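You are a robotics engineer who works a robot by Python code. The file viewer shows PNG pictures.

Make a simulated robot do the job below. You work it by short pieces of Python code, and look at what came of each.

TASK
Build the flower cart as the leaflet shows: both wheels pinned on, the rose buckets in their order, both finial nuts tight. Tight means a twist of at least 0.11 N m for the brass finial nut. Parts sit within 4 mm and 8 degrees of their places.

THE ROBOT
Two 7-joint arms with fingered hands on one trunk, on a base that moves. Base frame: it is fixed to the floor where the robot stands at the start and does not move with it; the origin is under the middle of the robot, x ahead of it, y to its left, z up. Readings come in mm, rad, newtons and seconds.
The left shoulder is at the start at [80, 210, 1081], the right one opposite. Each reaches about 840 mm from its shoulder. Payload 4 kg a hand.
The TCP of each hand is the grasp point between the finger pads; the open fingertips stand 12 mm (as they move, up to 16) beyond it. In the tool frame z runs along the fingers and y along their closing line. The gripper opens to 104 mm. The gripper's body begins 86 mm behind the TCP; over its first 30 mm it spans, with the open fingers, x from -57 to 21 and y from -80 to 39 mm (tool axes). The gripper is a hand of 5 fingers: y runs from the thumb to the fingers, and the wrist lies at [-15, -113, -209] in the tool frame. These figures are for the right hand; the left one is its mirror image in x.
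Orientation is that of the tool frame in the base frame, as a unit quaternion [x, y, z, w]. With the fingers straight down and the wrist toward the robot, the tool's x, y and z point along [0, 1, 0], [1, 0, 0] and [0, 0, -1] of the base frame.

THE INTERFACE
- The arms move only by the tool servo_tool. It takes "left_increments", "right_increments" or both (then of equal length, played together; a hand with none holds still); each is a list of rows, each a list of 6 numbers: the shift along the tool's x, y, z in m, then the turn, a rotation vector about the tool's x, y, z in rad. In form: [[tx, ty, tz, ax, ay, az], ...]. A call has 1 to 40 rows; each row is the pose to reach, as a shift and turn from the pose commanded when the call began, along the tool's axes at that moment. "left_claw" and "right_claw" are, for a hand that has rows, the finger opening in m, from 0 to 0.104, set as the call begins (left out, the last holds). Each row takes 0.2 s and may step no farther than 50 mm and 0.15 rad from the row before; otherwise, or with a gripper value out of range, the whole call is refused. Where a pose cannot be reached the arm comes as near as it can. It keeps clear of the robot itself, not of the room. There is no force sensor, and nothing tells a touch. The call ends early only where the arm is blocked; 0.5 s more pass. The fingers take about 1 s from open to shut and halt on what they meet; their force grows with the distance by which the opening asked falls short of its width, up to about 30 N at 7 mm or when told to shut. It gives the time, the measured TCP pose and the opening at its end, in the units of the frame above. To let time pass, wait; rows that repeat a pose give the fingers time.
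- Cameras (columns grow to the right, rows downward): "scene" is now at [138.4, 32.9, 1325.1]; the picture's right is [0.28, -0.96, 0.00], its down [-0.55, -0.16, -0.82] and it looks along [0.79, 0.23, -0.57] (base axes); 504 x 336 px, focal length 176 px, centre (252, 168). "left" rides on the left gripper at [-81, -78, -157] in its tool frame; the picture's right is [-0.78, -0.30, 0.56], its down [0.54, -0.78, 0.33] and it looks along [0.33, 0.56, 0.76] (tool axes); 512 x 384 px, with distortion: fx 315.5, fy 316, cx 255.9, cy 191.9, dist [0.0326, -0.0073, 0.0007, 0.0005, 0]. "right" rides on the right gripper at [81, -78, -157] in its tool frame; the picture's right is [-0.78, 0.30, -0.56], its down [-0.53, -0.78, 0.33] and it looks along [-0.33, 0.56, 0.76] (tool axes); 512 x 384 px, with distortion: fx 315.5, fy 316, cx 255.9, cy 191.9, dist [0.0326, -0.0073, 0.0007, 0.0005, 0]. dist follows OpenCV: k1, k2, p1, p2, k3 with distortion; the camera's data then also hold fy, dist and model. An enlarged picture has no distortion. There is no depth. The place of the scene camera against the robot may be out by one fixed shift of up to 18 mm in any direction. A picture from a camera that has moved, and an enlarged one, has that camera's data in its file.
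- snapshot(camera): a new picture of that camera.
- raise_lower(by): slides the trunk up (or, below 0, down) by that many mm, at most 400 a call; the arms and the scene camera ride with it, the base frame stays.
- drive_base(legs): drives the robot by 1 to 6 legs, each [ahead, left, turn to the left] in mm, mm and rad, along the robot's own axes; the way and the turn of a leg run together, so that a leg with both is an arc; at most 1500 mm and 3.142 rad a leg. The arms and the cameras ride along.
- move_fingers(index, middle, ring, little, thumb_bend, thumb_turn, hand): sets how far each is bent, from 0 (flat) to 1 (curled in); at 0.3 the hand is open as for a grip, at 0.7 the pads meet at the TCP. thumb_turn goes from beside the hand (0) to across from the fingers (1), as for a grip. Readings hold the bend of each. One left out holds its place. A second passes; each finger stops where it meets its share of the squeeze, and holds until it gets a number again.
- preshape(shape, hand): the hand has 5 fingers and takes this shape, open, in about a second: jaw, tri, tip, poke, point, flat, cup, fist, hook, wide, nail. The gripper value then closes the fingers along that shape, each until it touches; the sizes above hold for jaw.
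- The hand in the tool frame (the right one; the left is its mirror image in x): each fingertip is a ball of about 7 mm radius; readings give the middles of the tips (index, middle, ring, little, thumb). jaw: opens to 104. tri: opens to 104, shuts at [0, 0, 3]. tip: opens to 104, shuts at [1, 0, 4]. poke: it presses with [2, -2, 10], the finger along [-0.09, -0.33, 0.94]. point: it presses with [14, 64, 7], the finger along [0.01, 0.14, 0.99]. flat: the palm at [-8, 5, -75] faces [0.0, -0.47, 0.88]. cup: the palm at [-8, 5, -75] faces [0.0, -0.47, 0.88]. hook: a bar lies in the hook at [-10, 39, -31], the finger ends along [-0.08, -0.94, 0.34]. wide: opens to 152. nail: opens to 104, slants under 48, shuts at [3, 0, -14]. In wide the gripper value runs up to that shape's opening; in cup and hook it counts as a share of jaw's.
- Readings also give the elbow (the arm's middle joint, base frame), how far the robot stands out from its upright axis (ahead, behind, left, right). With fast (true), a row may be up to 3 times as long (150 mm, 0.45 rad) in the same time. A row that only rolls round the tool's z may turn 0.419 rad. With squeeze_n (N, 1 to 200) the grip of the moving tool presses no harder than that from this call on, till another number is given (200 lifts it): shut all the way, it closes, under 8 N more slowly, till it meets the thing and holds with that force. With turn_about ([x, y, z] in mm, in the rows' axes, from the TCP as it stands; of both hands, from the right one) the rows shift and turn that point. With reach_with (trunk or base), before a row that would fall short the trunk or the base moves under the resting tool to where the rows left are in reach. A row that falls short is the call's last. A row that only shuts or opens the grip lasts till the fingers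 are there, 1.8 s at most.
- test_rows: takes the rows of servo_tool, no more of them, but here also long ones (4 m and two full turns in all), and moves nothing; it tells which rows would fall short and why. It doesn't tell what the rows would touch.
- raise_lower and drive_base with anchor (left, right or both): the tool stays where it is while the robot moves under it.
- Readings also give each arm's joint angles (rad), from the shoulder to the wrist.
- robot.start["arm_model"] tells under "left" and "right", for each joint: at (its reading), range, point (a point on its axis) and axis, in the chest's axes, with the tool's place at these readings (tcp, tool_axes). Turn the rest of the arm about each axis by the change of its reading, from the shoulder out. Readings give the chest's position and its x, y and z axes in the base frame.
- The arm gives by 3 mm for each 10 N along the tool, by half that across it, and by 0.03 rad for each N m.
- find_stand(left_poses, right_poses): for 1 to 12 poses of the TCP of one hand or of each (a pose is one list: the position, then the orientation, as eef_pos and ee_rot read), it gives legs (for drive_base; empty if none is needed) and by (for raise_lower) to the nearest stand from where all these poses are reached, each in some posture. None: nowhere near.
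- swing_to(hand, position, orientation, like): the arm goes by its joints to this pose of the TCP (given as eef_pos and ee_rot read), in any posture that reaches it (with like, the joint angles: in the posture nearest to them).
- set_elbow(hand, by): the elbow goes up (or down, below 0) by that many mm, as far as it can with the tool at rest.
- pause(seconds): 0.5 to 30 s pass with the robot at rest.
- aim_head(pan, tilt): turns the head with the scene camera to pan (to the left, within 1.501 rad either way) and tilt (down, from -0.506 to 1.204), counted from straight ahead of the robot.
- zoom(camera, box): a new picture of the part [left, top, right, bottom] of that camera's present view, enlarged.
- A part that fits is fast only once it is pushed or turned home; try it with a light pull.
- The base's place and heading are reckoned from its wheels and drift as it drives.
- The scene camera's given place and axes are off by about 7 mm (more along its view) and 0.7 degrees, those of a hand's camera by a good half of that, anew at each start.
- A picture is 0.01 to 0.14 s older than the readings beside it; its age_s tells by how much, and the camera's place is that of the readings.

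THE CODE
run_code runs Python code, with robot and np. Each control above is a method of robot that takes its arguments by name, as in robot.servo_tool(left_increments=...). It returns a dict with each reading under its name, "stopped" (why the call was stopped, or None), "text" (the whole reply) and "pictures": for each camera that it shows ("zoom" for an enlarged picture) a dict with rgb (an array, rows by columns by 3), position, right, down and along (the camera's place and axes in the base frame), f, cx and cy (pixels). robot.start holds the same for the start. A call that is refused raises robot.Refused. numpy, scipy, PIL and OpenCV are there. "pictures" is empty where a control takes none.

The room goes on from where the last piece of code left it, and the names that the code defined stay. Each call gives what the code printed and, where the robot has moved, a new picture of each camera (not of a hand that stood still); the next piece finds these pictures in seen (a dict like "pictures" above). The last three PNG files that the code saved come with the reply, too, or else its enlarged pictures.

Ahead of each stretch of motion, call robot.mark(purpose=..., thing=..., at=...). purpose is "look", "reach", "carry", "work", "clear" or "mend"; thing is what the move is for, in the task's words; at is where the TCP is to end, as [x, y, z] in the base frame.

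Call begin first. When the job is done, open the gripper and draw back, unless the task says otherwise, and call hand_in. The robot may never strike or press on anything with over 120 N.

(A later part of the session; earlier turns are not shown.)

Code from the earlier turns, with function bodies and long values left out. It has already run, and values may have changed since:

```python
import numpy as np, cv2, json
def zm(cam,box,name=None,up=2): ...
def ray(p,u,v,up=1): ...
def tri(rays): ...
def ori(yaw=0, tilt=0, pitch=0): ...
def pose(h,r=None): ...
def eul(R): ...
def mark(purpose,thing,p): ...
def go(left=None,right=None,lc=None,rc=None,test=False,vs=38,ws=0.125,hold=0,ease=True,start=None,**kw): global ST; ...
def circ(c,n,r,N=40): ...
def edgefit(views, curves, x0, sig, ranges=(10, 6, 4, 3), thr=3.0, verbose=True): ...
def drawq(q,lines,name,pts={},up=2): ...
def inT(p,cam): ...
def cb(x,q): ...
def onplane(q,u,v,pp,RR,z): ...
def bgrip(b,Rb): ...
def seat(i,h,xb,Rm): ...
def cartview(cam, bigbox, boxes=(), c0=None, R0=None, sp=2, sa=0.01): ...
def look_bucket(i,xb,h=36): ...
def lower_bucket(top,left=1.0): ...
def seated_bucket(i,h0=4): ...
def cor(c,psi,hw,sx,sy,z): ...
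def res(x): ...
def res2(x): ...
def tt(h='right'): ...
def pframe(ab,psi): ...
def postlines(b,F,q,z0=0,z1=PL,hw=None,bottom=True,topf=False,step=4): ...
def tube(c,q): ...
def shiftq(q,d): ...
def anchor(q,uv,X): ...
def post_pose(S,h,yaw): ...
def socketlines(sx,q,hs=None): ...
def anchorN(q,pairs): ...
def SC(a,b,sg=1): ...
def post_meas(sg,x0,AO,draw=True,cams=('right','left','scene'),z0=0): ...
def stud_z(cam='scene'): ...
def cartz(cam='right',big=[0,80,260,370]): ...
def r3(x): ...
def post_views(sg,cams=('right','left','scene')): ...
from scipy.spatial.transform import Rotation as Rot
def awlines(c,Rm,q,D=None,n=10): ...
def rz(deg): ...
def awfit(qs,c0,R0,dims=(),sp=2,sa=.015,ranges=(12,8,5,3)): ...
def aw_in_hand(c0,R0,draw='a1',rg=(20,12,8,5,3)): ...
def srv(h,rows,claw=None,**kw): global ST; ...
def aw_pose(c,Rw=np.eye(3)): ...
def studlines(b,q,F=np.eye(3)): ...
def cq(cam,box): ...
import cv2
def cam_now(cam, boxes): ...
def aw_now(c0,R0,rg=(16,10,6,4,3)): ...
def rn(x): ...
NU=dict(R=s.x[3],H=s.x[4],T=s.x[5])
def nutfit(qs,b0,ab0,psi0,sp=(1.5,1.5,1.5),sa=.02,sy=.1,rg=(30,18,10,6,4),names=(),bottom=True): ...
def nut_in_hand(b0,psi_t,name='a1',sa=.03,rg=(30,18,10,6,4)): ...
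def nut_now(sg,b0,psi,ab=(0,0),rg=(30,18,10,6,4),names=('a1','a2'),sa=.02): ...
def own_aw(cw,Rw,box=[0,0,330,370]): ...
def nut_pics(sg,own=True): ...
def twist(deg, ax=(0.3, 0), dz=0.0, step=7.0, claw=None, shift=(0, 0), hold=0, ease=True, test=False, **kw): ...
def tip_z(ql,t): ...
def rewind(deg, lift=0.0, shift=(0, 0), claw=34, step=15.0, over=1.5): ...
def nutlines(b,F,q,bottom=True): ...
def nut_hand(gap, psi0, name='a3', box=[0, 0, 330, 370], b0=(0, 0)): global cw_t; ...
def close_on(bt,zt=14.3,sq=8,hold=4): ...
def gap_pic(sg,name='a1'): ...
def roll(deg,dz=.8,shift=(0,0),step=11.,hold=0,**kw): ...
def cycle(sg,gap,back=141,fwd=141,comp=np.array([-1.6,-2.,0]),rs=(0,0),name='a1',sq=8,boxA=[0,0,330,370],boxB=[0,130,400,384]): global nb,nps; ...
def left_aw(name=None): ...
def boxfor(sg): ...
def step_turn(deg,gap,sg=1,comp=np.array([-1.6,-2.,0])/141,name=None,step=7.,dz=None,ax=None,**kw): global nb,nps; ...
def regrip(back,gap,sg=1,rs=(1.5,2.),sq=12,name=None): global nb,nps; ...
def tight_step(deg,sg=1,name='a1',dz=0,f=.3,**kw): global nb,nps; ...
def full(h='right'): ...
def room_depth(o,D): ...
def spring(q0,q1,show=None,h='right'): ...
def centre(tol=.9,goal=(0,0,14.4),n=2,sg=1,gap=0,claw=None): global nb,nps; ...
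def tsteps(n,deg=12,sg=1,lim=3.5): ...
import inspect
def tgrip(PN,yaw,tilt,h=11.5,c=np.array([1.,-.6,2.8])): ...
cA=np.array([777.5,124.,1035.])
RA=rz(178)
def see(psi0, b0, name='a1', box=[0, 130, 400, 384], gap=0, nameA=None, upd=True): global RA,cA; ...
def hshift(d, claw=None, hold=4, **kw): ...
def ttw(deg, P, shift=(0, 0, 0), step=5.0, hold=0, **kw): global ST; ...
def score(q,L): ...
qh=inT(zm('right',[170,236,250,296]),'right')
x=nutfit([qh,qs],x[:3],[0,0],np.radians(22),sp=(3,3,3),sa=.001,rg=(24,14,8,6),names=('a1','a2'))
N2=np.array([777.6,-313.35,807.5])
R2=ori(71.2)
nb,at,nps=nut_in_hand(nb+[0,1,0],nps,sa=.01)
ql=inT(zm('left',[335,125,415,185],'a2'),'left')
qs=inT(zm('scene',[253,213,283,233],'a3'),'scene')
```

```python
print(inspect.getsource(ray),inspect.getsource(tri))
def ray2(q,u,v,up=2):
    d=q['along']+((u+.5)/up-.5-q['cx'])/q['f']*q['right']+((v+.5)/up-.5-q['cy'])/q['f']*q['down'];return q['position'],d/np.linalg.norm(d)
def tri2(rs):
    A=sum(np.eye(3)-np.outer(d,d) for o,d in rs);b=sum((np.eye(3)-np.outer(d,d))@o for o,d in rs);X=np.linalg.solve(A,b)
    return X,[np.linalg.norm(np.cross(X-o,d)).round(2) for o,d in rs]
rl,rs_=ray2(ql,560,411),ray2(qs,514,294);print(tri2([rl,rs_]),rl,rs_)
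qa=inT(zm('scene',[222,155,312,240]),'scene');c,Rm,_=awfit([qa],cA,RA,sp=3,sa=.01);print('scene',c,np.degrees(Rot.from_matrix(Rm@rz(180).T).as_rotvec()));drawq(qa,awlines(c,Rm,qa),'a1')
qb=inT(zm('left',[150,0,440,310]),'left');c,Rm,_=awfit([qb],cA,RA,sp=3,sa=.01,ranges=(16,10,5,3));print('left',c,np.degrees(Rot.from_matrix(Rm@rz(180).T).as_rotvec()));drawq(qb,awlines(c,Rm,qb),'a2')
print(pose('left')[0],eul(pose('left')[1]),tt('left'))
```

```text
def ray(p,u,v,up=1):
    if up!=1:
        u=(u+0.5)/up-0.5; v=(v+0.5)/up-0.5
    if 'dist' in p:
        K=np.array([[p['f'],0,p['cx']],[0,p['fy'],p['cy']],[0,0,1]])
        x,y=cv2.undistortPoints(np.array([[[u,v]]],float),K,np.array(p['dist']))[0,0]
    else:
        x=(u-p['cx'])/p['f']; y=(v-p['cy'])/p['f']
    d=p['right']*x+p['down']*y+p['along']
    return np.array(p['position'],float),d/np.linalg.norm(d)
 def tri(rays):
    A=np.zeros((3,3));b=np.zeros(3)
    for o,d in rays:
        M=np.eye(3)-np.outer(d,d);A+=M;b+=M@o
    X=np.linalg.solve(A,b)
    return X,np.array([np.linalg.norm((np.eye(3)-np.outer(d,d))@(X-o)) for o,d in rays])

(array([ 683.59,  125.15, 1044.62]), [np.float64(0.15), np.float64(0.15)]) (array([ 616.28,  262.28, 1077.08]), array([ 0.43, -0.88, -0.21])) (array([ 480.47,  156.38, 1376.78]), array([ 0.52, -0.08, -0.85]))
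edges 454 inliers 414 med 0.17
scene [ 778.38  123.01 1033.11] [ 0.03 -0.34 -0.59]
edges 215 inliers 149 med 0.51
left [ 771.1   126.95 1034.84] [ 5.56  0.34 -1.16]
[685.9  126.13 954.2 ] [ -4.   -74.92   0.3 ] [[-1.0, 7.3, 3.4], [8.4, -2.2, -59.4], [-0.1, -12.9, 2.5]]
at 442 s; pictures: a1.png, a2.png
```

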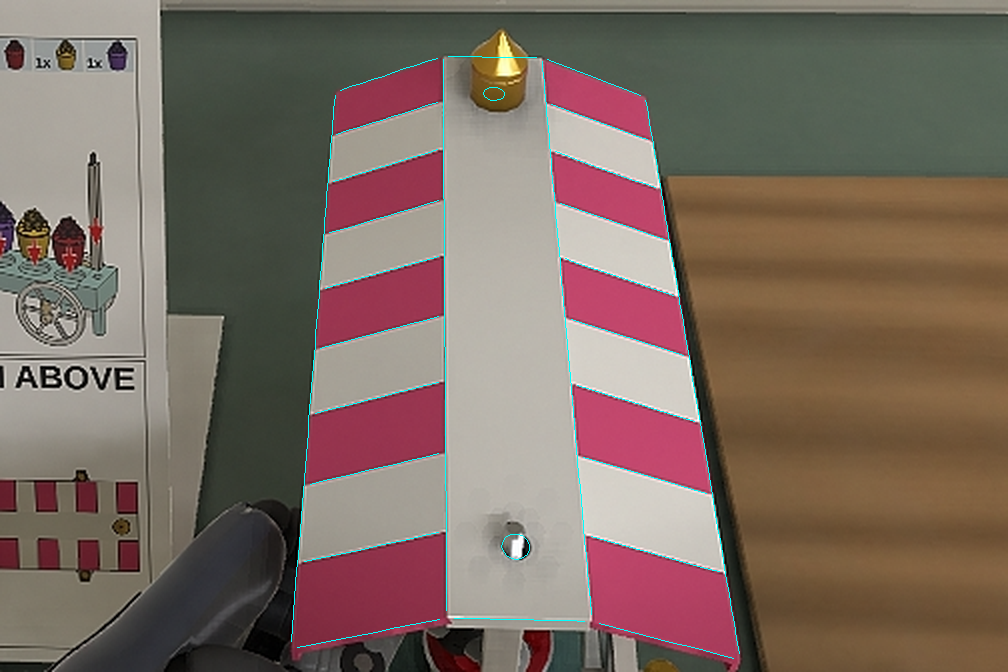

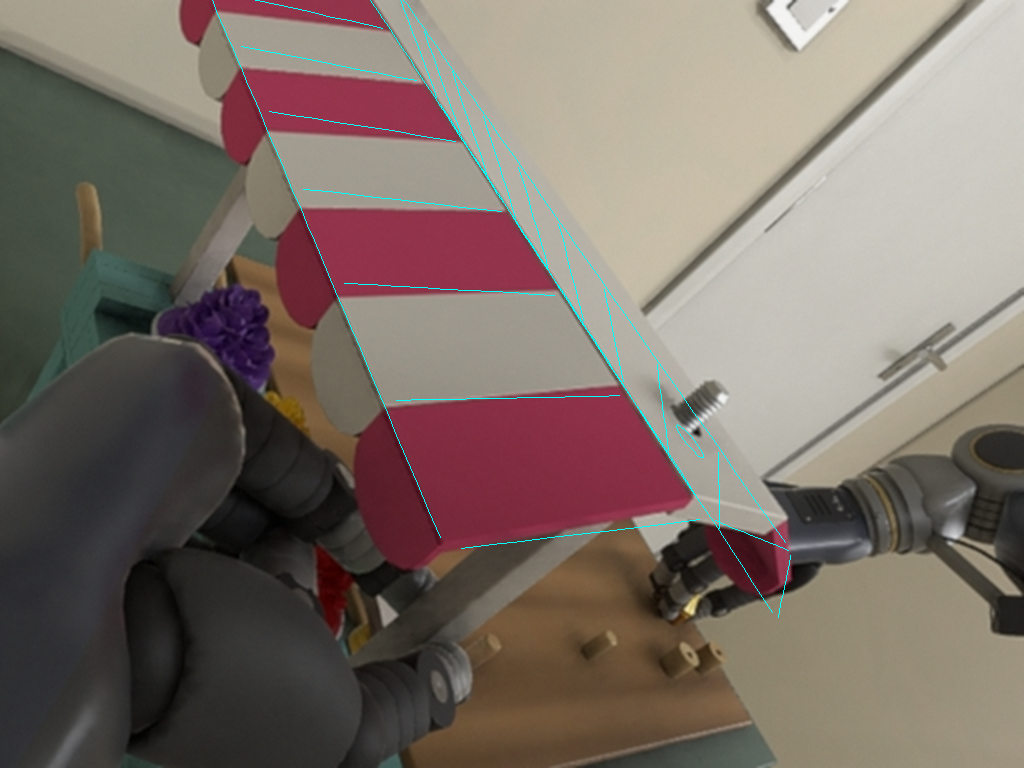

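```python
SF=np.array([683.6,125.15,1044.6]);pp,RR=pose('right')
def over(yaw,gap):  # nut foot gap mm above the stud tip
    R_=ori(yaw);return SF+[0,0,gap]-R_@nb,R_
for y0 in (150,165):
    W=[(pp+[0,0,45],RR,20),((735,-150,1020),ori(95)),((690,40,1085),ori(y0-15)),(*over(y0,14),18)]
    t=go(right=W,test=True)
    t=go(right=W+[over(y0,-6),over(y0-50,-6),over(y0-100,-6),over(10,-6)],test=True)
```

```text
21 rows: every row is in reach
right fingertips at the last pose, as now bent (base frame): [[564.0, 378.0, 1066.0], [569.0, 394.0, 1066.0], [588.0, 409.0, 1133.0], [589.0, 420.0, 1139.0], [594.0, 382.0, 1067.0]]
46 rows: every row is in reach
right fingertips at the last pose, as now bent (base frame): [[586.0, 395.0, 1046.0], [593.0, 380.0, 1046.0], [587.0, 357.0, 1113.0], [593.0, 348.0, 1119.0], [566.0, 373.0, 1047.0]]
23 rows: every row is in reach
right fingertips at the last pose, as now bent (base frame): [[566.0, 374.0, 1066.0], [567.0, 392.0, 1066.0], [581.0, 410.0, 1133.0], [579.0, 421.0, 1139.0], [594.0, 387.0, 1067.0]]
50 rows: every row is in reach
right fingertips at the last pose, as now bent (base frame): [[586.0, 395.0, 1046.0], [593.0, 380.0, 1046.0], [587.0, 357.0, 1113.0], [593.0, 348.0, 1119.0], [566.0, 373.0, 1047.0]]
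at 442 s; pictures: scene
```

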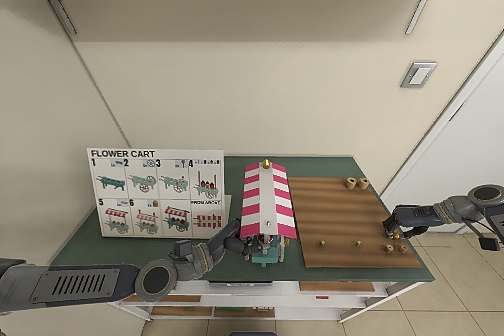

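```python
mark('carry','front brass finial nut',over(150,-6)[0])
W=[(pp+[0,0,45],RR,20),((735,-150,1020),ori(95)),((690,40,1085),ori(135)),(*over(150,9),16)]
go(right=W);print(tt())
nb,at,nps=nut_in_hand(nb,nps,sa=.01)
ql=inT(zm('left',[335,85,455,175],'a2'),'left');qs=inT(zm('scene',[243,200,297,236],'a3'),'scene')
```

```text
22 rows
right [ 682.9  127.4 1065.3] [150.3   0.1   0.1] w 12.1 q [ 0.39  1.64 -1.22  1.52  2.28 -1.78 -1.26] elb [ 698. -183. 1174.]
  err [-1.2  0.8 -3.2] [-0.04  0.11  0.28]
[[8.2, 13.3, 4.5], [-8.8, 11.8, 4.1], [0.0, -16.2, 3.2]]
edges 53 inliers 41 med 0.49
nut foot in tool [ 2.07 -1.51 10.25] axis [ 0.01  0.02 -1.  ] yaw rel 16.02070031606616
at 447 s; pictures: scene, right, a1.png, a2.png, a3.png
```

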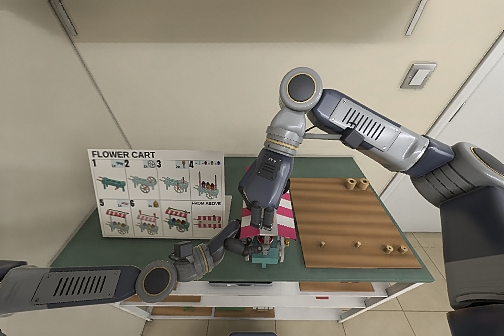

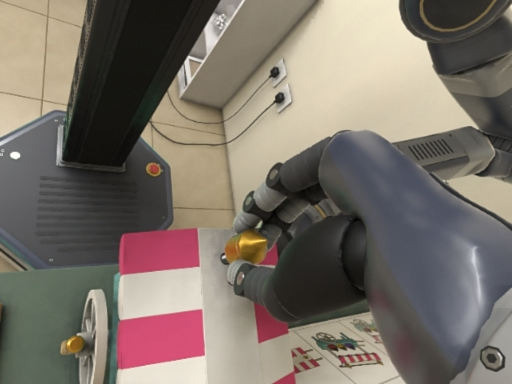

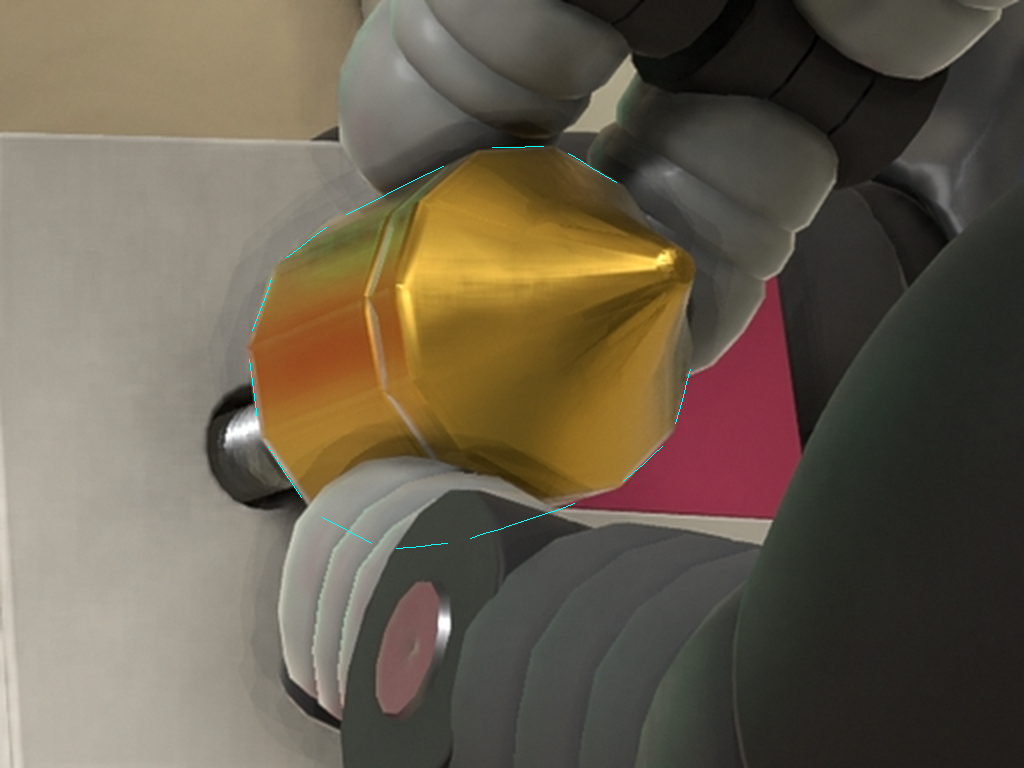

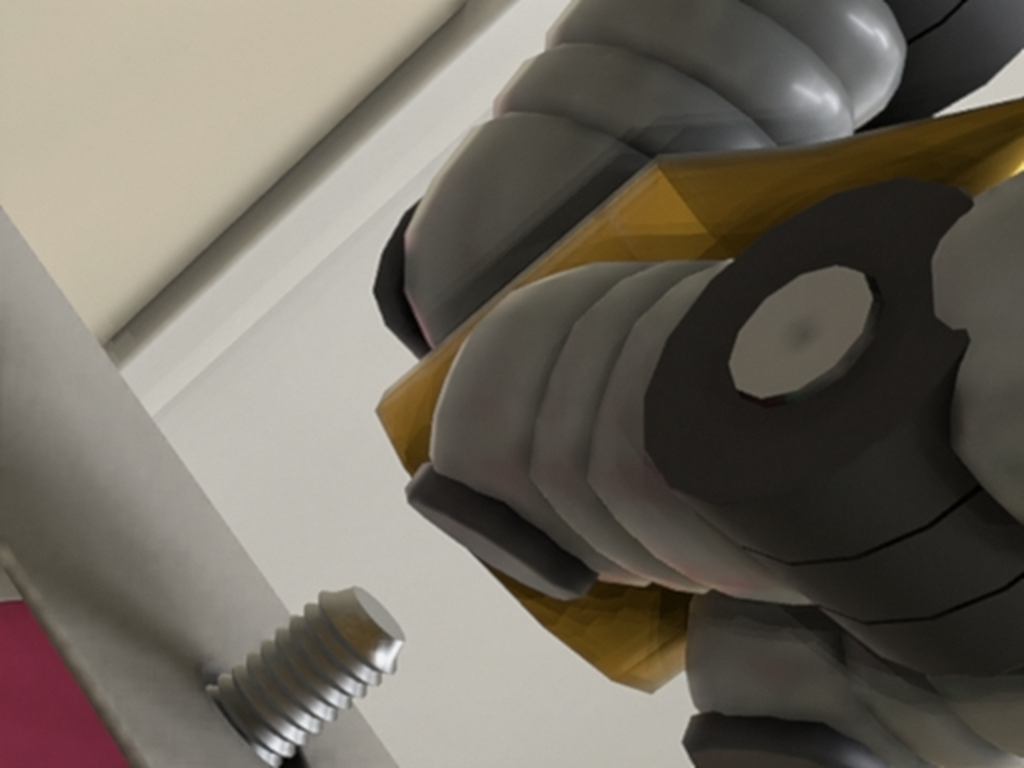

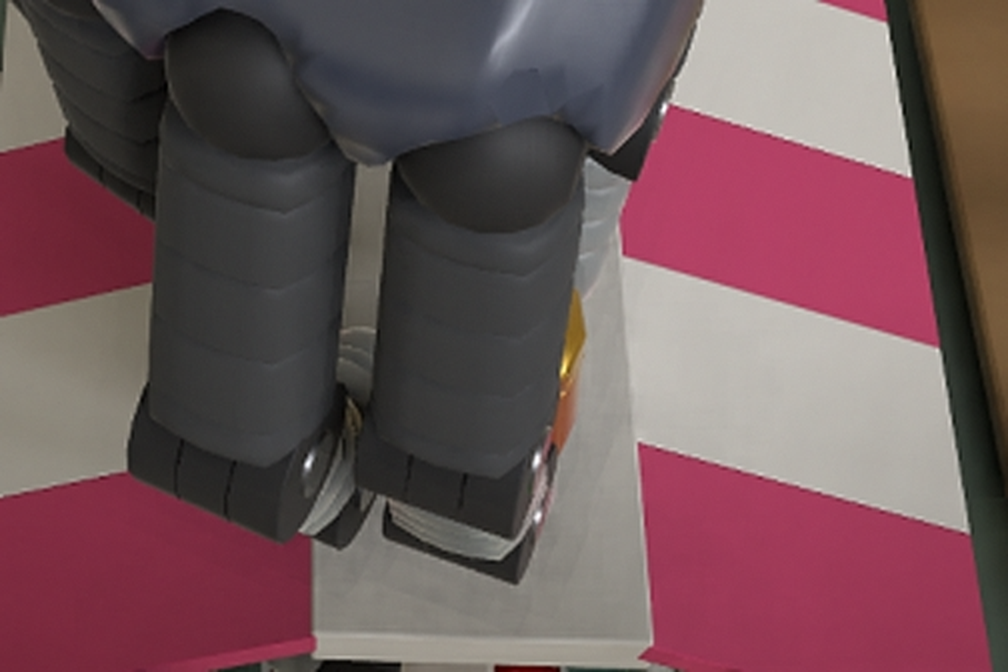

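```python
pp,RR=pose('right');qa=inT(zm('right',[205,215,295,290]),'right')
x=nutfit([qa],pp+RR@[0,0,14.5],-RR[:2,2],np.radians(eul(RR)[0]+16),sp=(2,2,.03),sa=.002,names=('a1',));B=x[:3];print('nut by right',B,RR.T@(B-pp),np.degrees(x[5])-eul(RR)[0])
def atz(r,z):return r[0]+r[1]*(z-r[0][2])/r[1][2]
q=inT(zm('right',[110,200,330,384]),'right');c,Rm,_=awfit([q],np.array([778.,123,1035]),rz(179.3),sp=3,sa=.01,ranges=(24,14,8,5,3));drawq(q,awlines(c,Rm,q),'a2')
hole=c+Rm@[93.4,0,0];print('awning',c,np.degrees(Rot.from_matrix(Rm@rz(180).T).as_rotvec()),'hole',hole)
def stud(P,r=3):return [circ(P-[0,0,k],np.array([0,0,1.]),r if k else 2,20) for k in (0,1.2,9.3)]
drawq(qa,stud(SF)+[circ(hole,np.array([0,0,1.]),3.82,20)],'a3')
# left camera: sideways offset
rn=ray2(ql,514,551);rt=ray2(ql,378,614);h=rt[1][:2]/np.linalg.norm(rt[1][:2]);D=np.linalg.norm((SF-ql['position'])[:2])
Pn=rn[0]+rn[1]*D/np.linalg.norm(rn[1][:2]);Pt=rt[0]+rt[1]*D/np.linalg.norm(rt[1][:2]);print('left: nut',Pn,'tip',Pt,'side',np.cross(h,(Pn-Pt)[:2]),'dir',h,'pred side',np.cross(h,(B-SF)[:2]))
```

```text
edges 46 inliers 26 med 0.87
nut by right [ 682.53  127.38 1050.8 ] [ 0.19  0.25 14.5 ] 17.052344640228313
edges 158 inliers 129 med 0.15
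awning [ 777.43  124.23 1035.86] [-0.16 -0.   -0.86] hole [ 684.04  125.62 1035.85]
left: nut [ 681.88  124.32 1051.66] tip [ 683.63  125.17 1044.45] side -1.947209255505034 dir [ 0.44 -0.9 ] pred side 0.015697296383717307
at 447 s; pictures: a1.png, a2.png, a3.png
```

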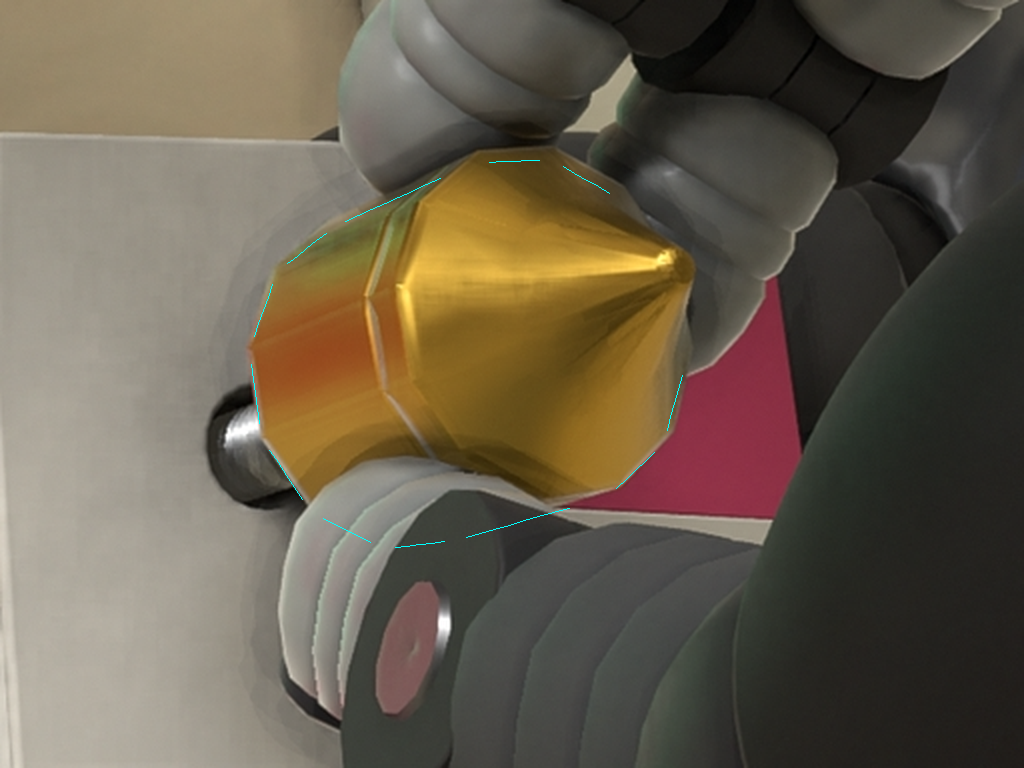

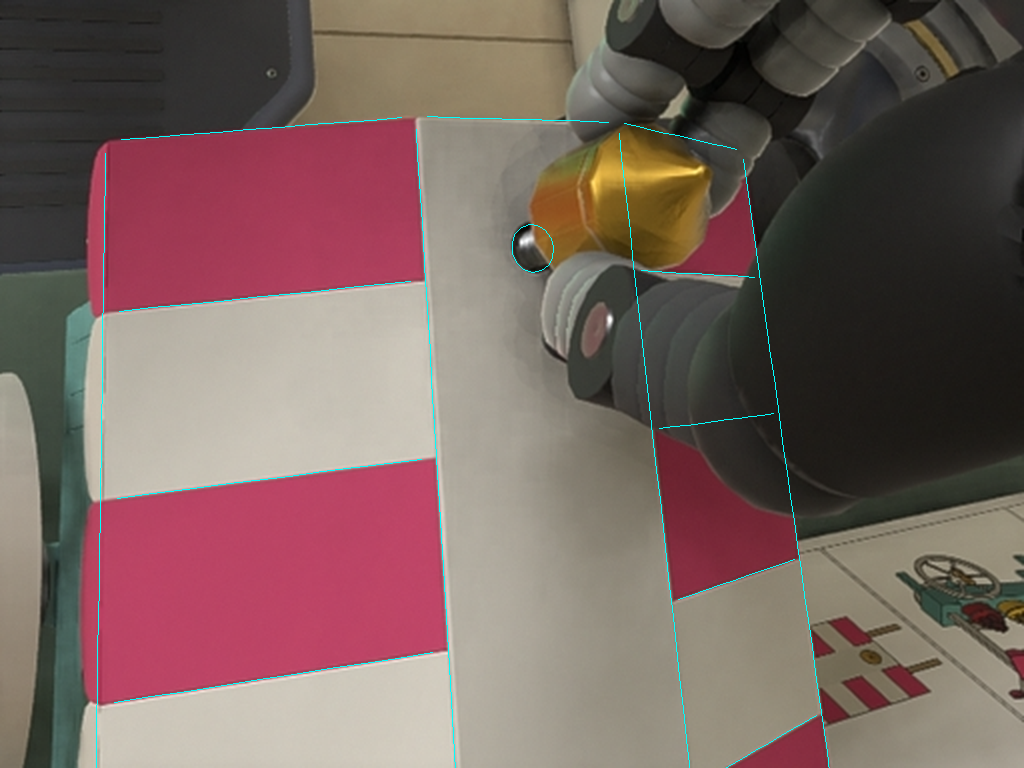

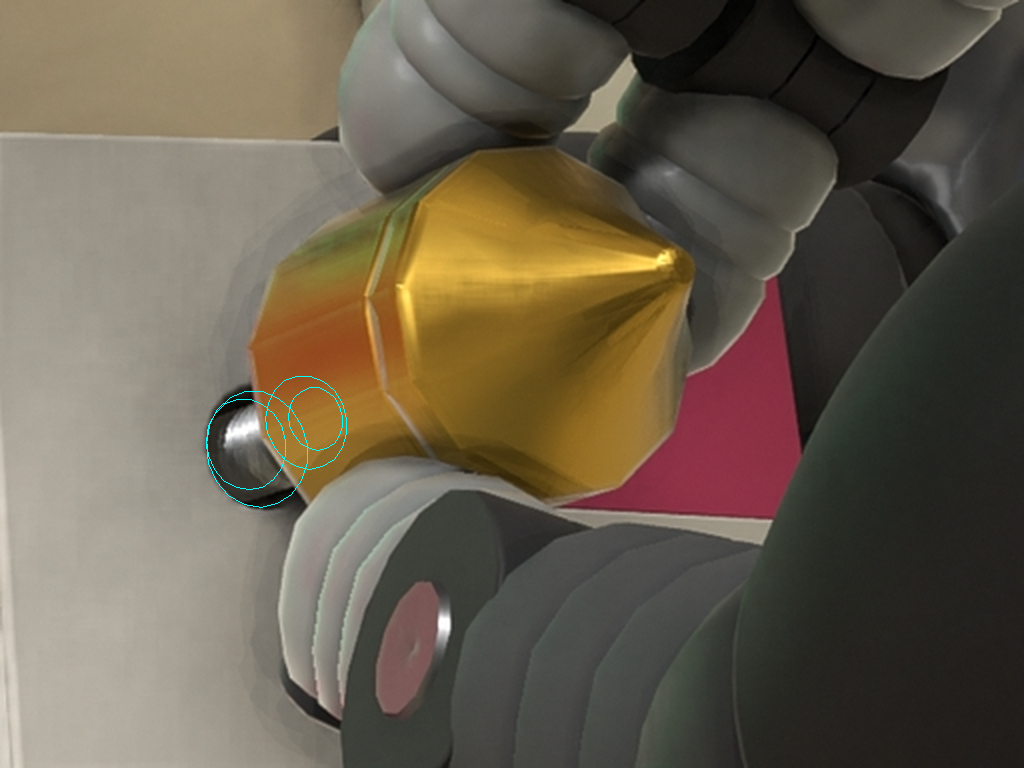

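```python
def wshift(d,n=1,claw=None,hold=0,**kw):
    pp,RR=pose('right');v=RR.T@np.array(d,float);return srv('right',[[*(v*k/n),0,0,0] for k in range(1,n+1)]+[[*v,0,0,0]]*hold,claw,**kw)
wshift([2.0,-.6,-4.5],n=2)
def look2():
    global ql,qa
    pp,RR=pose('right');qa=inT(zm('right',[205,215,295,290]),'right');ql=inT(zm('left',[335,95,455,185],'a2'),'left')
    x=nutfit([qa],pp+RR@[.6,-.1,13.6],-RR[:2,2],np.radians(eul(RR)[0]+16),sp=(2,2,.03),sa=.02);B=x[:3];print('nut by right',B,RR.T@(B-pp),x[3:5],np.degrees(x[5])-eul(RR)[0])
    q=inT(zm('right',[110,200,330,384]),'right');c,Rm,_=awfit([q],np.array([777.4,124.2,1035.8]),rz(179.2),sp=3,sa=.01,ranges=(24,14,8,5,3))
    hole=c+Rm@[93.4,0,0];print('hole',hole,'nut-hole',B-hole)
    drawq(qa,nutlines(B,pframe(x[3:5],x[5]),qa)+[circ(hole,np.array([0,0,1.]),3.82,20)],'a1')
look2()
```

```text
right [ 685.4  126.5 1060.9] [150.2   0.1   0.1] w 12.1 stopped None
edges 52 inliers 40 med 0.47
nut by right [ 686.3   124.62 1047.3 ] [ 1.12 -1.73 13.6 ] [-0.05  0.11] 17.59112486646154
edges 152 inliers 130 med 0.22
hole [ 684.52  125.5  1035.61] nut-hole [ 1.79 -0.89 11.7 ]
at 448 s; pictures: scene, right, a2.png, a1.png
```

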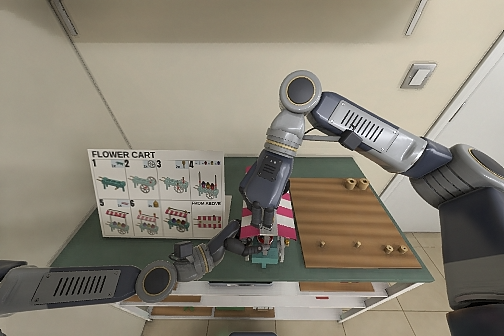

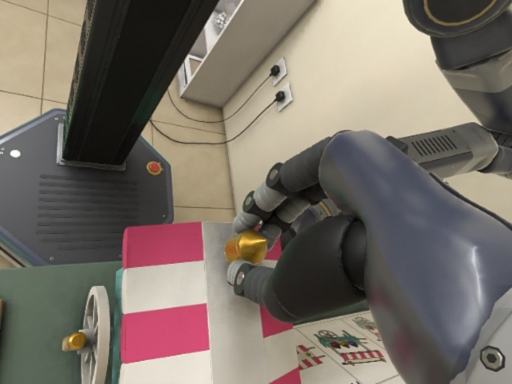

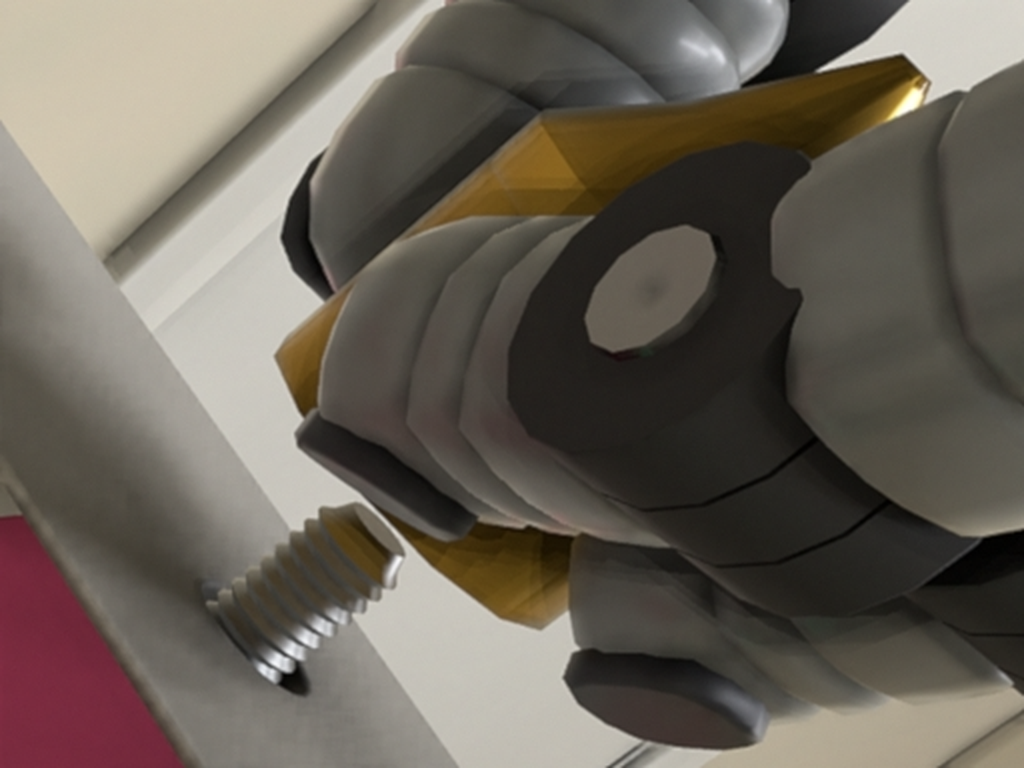

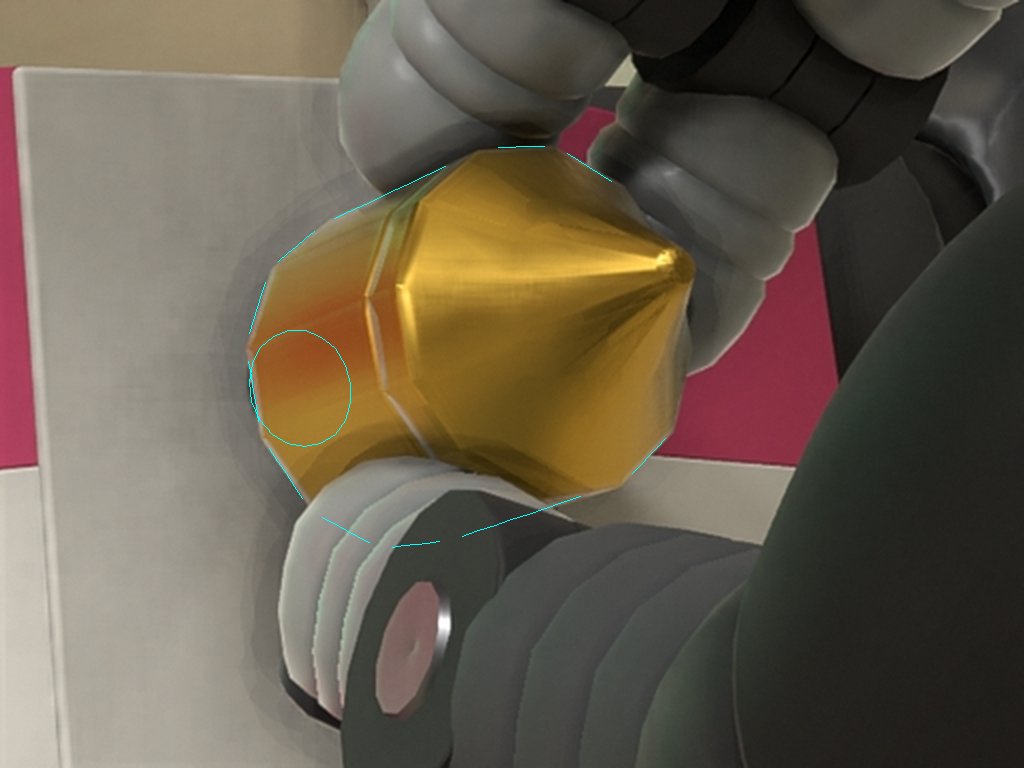

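```python
pp,RR=pose('right')
ql2=dict(ql);tipR=np.array([684.5,126.2,1044.9])
rt=ray2(ql,380,530);Pt=rt[0]+rt[1]*((tipR-rt[0])@rt[1]);print('left sees tip at',Pt);ql2['position']=ql['position']+tipR-Pt
Tc,e=tri2([ray2(ql2,915,70),ray2(qa,680,268)]);print('cone tip',Tc,e,'in tool',RR.T@(Tc-pp))
def gmask(q,d=7):
    hsv=cv2.cvtColor(q['rgb'],cv2.COLOR_RGB2HSV).astype(int);m=(hsv[...,0]>8)&(hsv[...,0]<32)&(hsv[...,1]>130)&(hsv[...,2]>35)
    return cv2.dilate(m.astype(np.uint8),np.ones((d,d),np.uint8))>0
ql2['mask']=gmask(ql2)
x=np.r_[Tc-[0,0,NU['T']],0,0,np.radians(eul(RR)[0]+17)]
for rgs in ((20,12,8,5),(8,5,3)):
    F0=pframe(x[3:5],x[5]);loc={id(q):[(l-x[:3])@F0 for l in nutlines(x[:3],F0,q)+[circ(x[:3]+F0[:,2]*NU['T'],F0[:,2],1.05,12)]] for q in (qa,ql2)}
    f=lambda x,q:[x[:3]+l@pframe(x[3:5],x[5]).T for l in loc[id(q)]]
    x=edgefit([qa,ql2],f,x,[2,2,2,.03,.03,.1],rgs)
print(x[:3],x[3:5],'tool',RR.T@(x[:3]-pp),'off stud',x[:3]-tipR)
drawq(qa,f(x,qa),'a1');drawq(ql2,f(x,ql2),'a2')
rn=ray2(ql2,407.5,492.5);h=rt[1][:2]/np.linalg.norm(rt[1][:2]);D=np.linalg.norm((tipR-ql2['position'])[:2]);Pn=rn[0]+rn[1]*D/np.linalg.norm(rn[1][:2]);print('left foot',Pn,np.cross(h,(Pn-tipR)[:2]))
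```

```text
left sees tip at [ 683.35  125.69 1044.66]
cone tip [ 685.5   126.14 1077.16] [np.float64(0.09), np.float64(0.09)] in tool [  0.24  -0.23 -16.26]
edges 109 inliers 75 med 0.66
edges 106 inliers 85 med 0.46
[ 685.94  125.37 1047.38] [-0.02  0.03] tool [ 0.64 -1.03 13.52] off stud [ 1.44 -0.83  2.48]
left foot [ 685.05  126.47 1047.24] 0.6089558683355734
at 448 s; pictures: a1.png, a2.png
```

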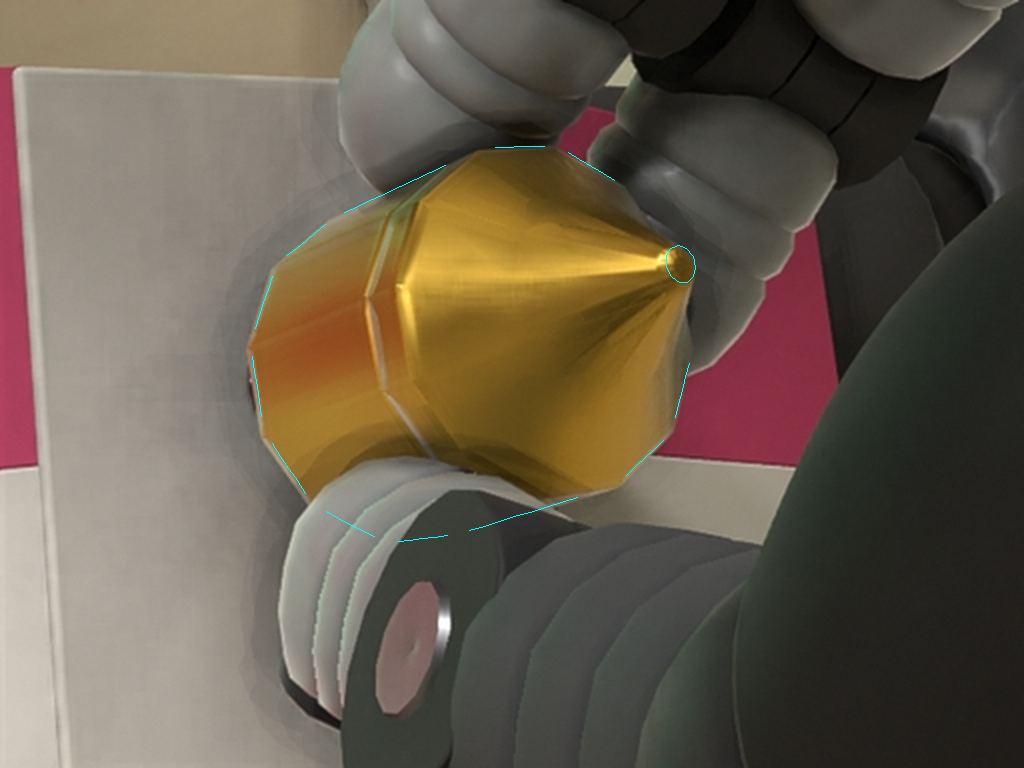

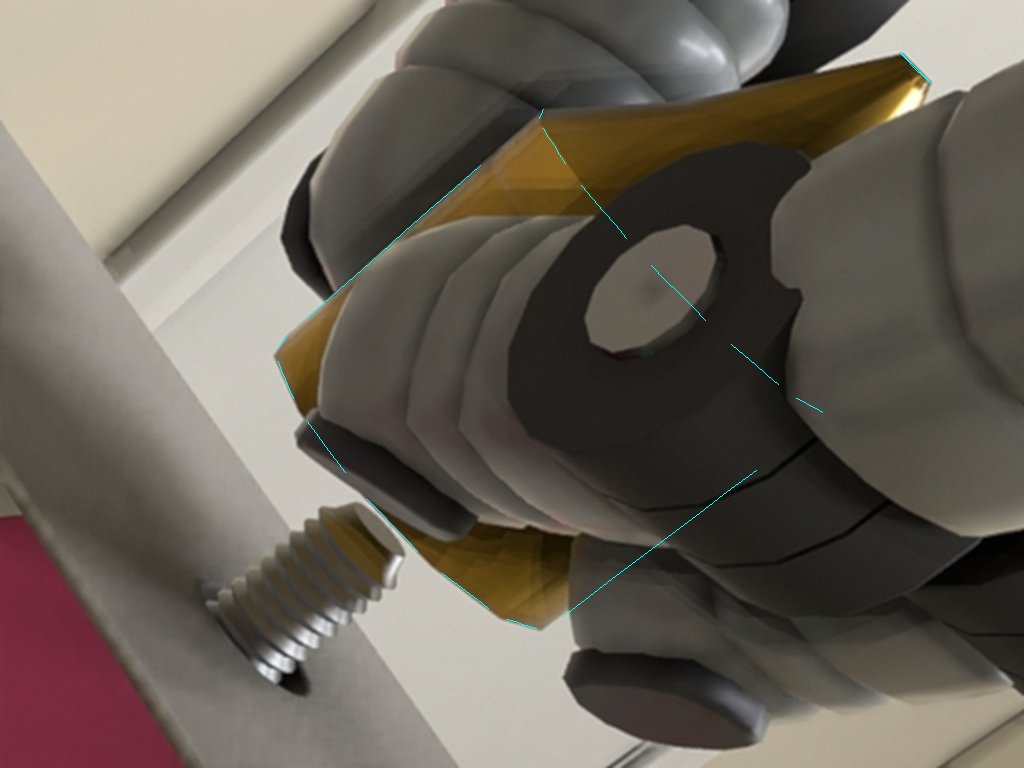

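```python
NB=RR.T@(x[:3]-pp);dL=ql2['position']-ql['position']
rw=[[*(RR.T@np.array(d)),0,0,0] for d in ([-1.3,.8,-.8],[-1.3,.8,-2.8],[-1.3,.8,-6],[-1.3,.8,-9.1])]
srv('right',rw);print(tt())
XN=x.copy();XN[:3]+=pose('right')[0]-pp
def nut2(x0,names=('a1','a2'),sp=(2,2,2),sa=.03,multi=False,boxL=[335,100,455,190]):
    # the front nut from both hand cameras
    pp,RR=pose('right');qa=inT(zm('right',[205,215,295,290]),'right');ql=inT(zm('left',boxL),'left');ql['position']=ql['position']+dL;ql['mask']=gmask(ql)
    best=None
    for dps in((0,10,-10) if multi else (0,)):
        x=np.array(x0,float);x[5]+=np.radians(dps)
        for rgs in ((30,20,12,8,5),(8,5,3)):
            F0=pframe(x[3:5],x[5]);loc={id(q):[(l-x[:3])@F0 for l in nutlines(x[:3],F0,q)+[circ(x[:3]+F0[:,2]*NU['T'],F0[:,2],1.05,12)]] for q in (qa,ql)}
            f=lambda x,q:[x[:3]+l@pframe(x[3:5],x[5]).T for l in loc[id(q)]]
            x=edgefit([qa,ql],f,x,list(sp)+[sa,sa,.1],rgs,verbose=False)
        sc=score(qa,f(x,qa))
        if best is None or sc>best[0]:best=(sc,x,f(x,qa),f(x,ql))
    sc,x,La,Ll=best
    if names:drawq(qa,La,names[0]);drawq(ql,Ll,names[1])
    print('nut',x[:3],'lean',(x[3:5]*57.3).round(1),'turn',np.degrees(x[5]).round(1),'in tool',RR.T@(x[:3]-pp),'score',round(sc))
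    return x
XN=nut2(XN)
```

```text
right [ 683.3  125.9 1052.7] [150.3   0.2   0.2] w 12.2 stopped None
[[8.2, 13.3, 4.5], [-8.8, 11.8, 4.1], [-0.0, -16.2, 3.2]]
nut [ 683.    126.76 1039.22] lean [-0.3  1. ] turn 168.9 in tool [-0.61  0.65 13.48] score 94
at 449 s; pictures: scene, right, a1.png, a2.png
```

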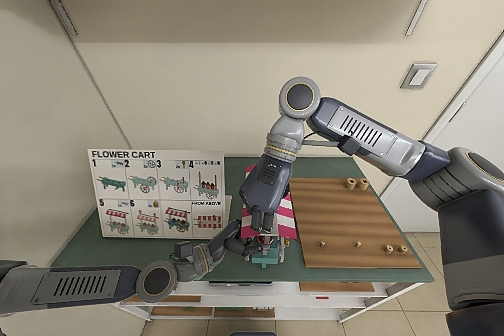

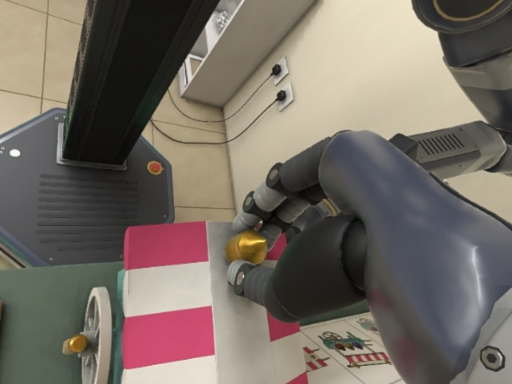

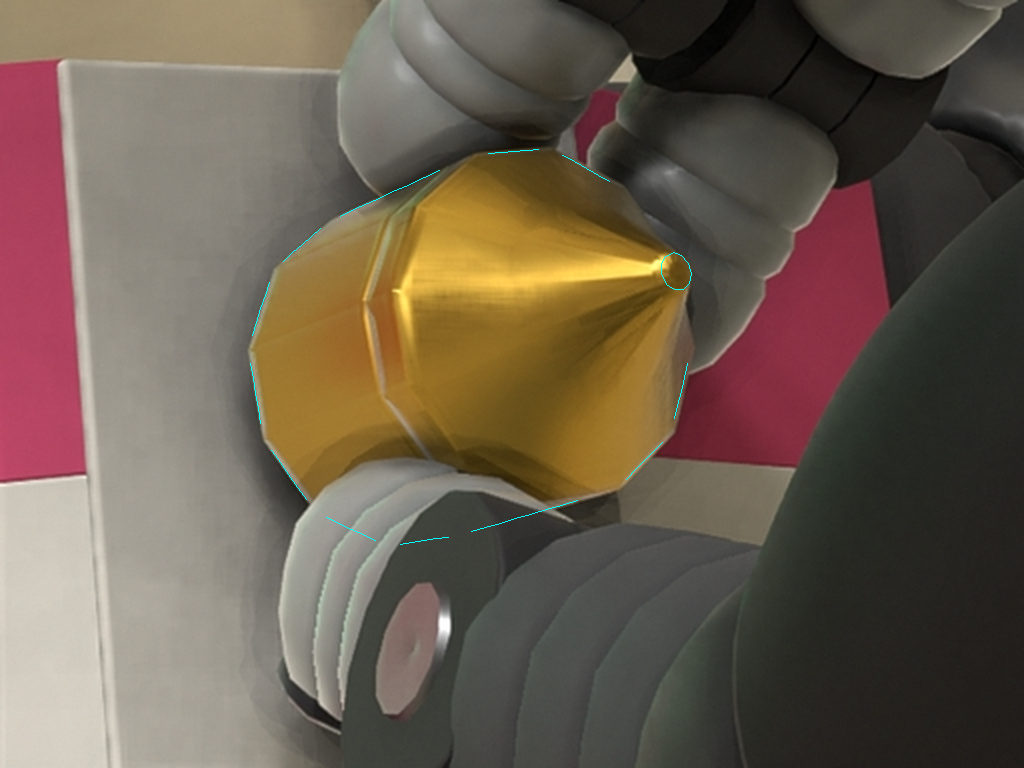

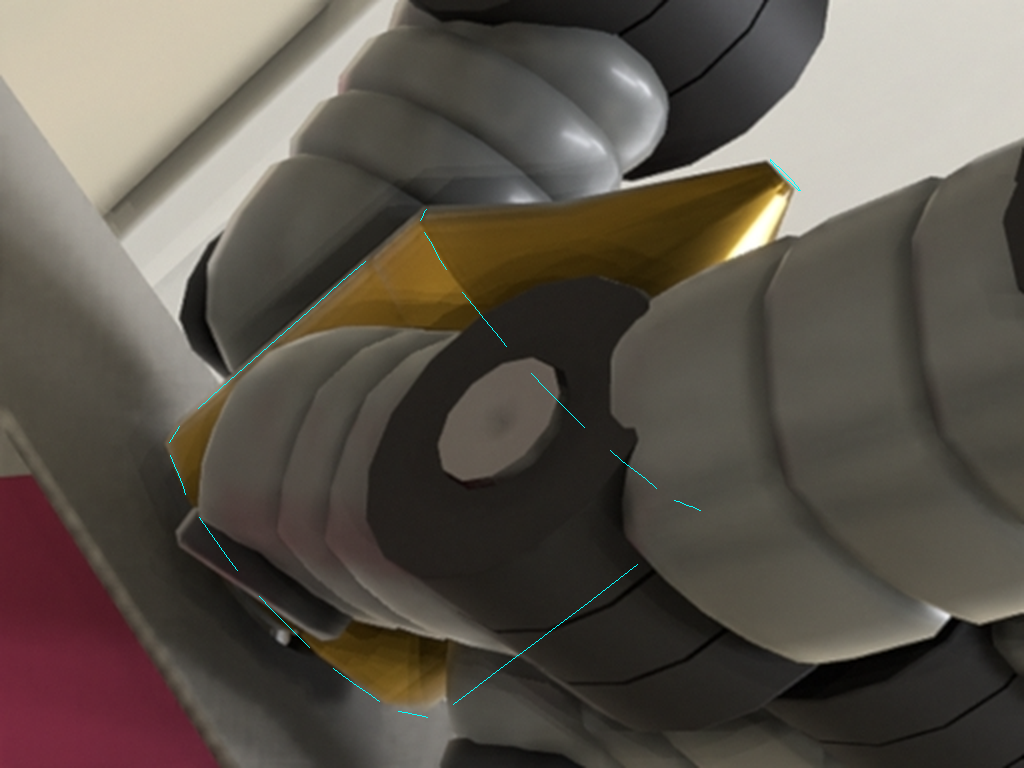

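```python
mark('work','front brass finial nut',pose('right')[0])
def nutt(x):
    pp,RR=pose('right');return RR.T@(x[:3]-pp)
twist(140,ax=(0,0),dz=1.2,step=8.4);print(tt())
x=XN.copy();x[5]-=np.radians(140);x[2]-=.6;XN=nut2(x,multi=True)
```

```text
right [ 682.   124.6 1051.9] [10.2 -0.5  0.3] w 13.0 stopped None
[[8.1, 13.1, 2.4], [-8.8, 11.8, 4.1], [0.0, -16.2, 3.2]]
nut [ 684.96  125.6  1037.75] lean [ 1.3 -1. ] turn 32.1 in tool [ 0.55  3.01 14.16] score 94
at 453 s; pictures: scene, right, a1.png, a2.png
```

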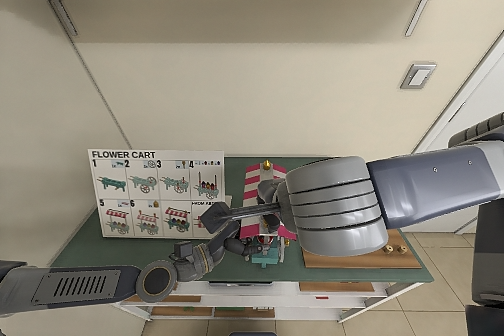

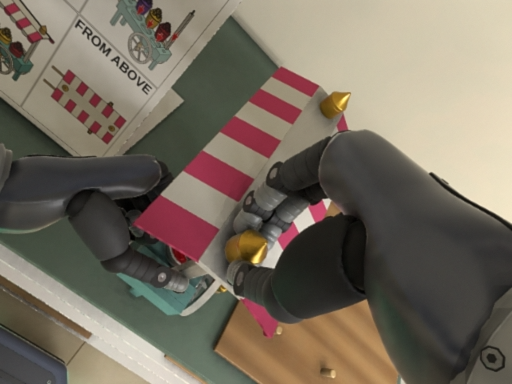

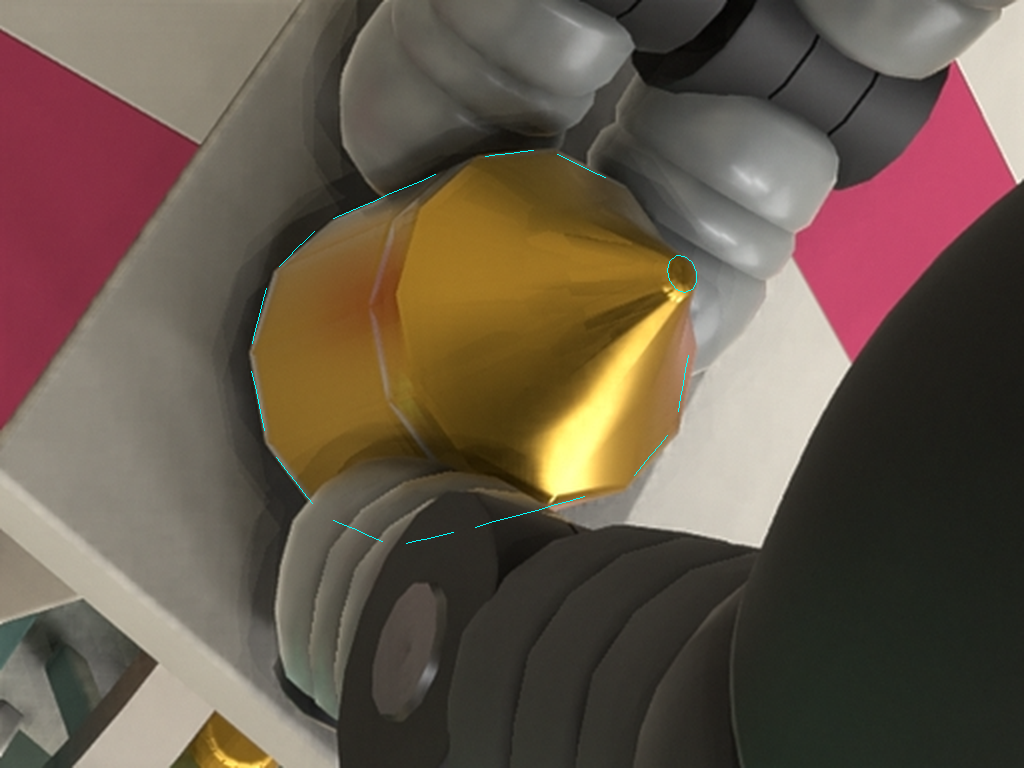

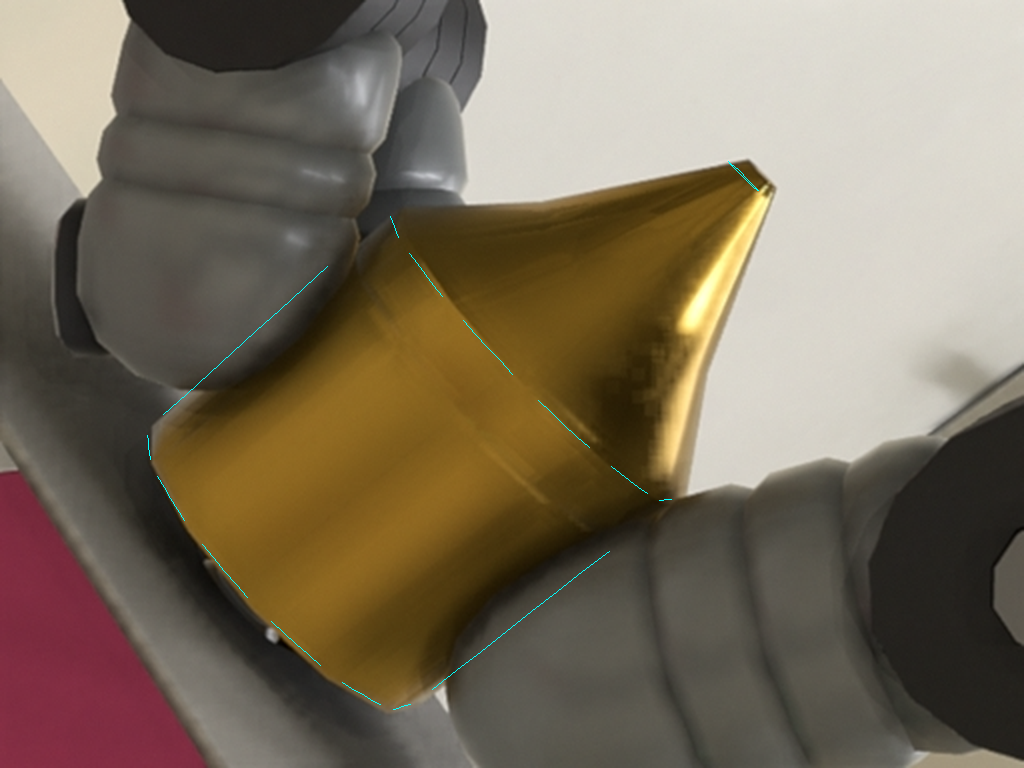

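```python
z=robot.zoom(camera='right',box=[205.,215.,295.,290.]);print([k for k in z.keys()]);print(z['text'][:600])
print(pose('right'));
if 'right_eef_pos' in z:print(pose('right',z))
```

```text
['stopped', 'text', '5.15 times; it has an f, cx and cy of its own', 'pictures']
5.15 times; it has an f, cx and cy of its own
(array([ 682.  ,  124.64, 1051.9 ]), array([[-0.18,  0.98,  0.01],
       [ 0.98,  0.18, -0.01],
       [-0.01,  0.  , -1.  ]]))
at 453 s; pictures: 1025_zoom.png
```

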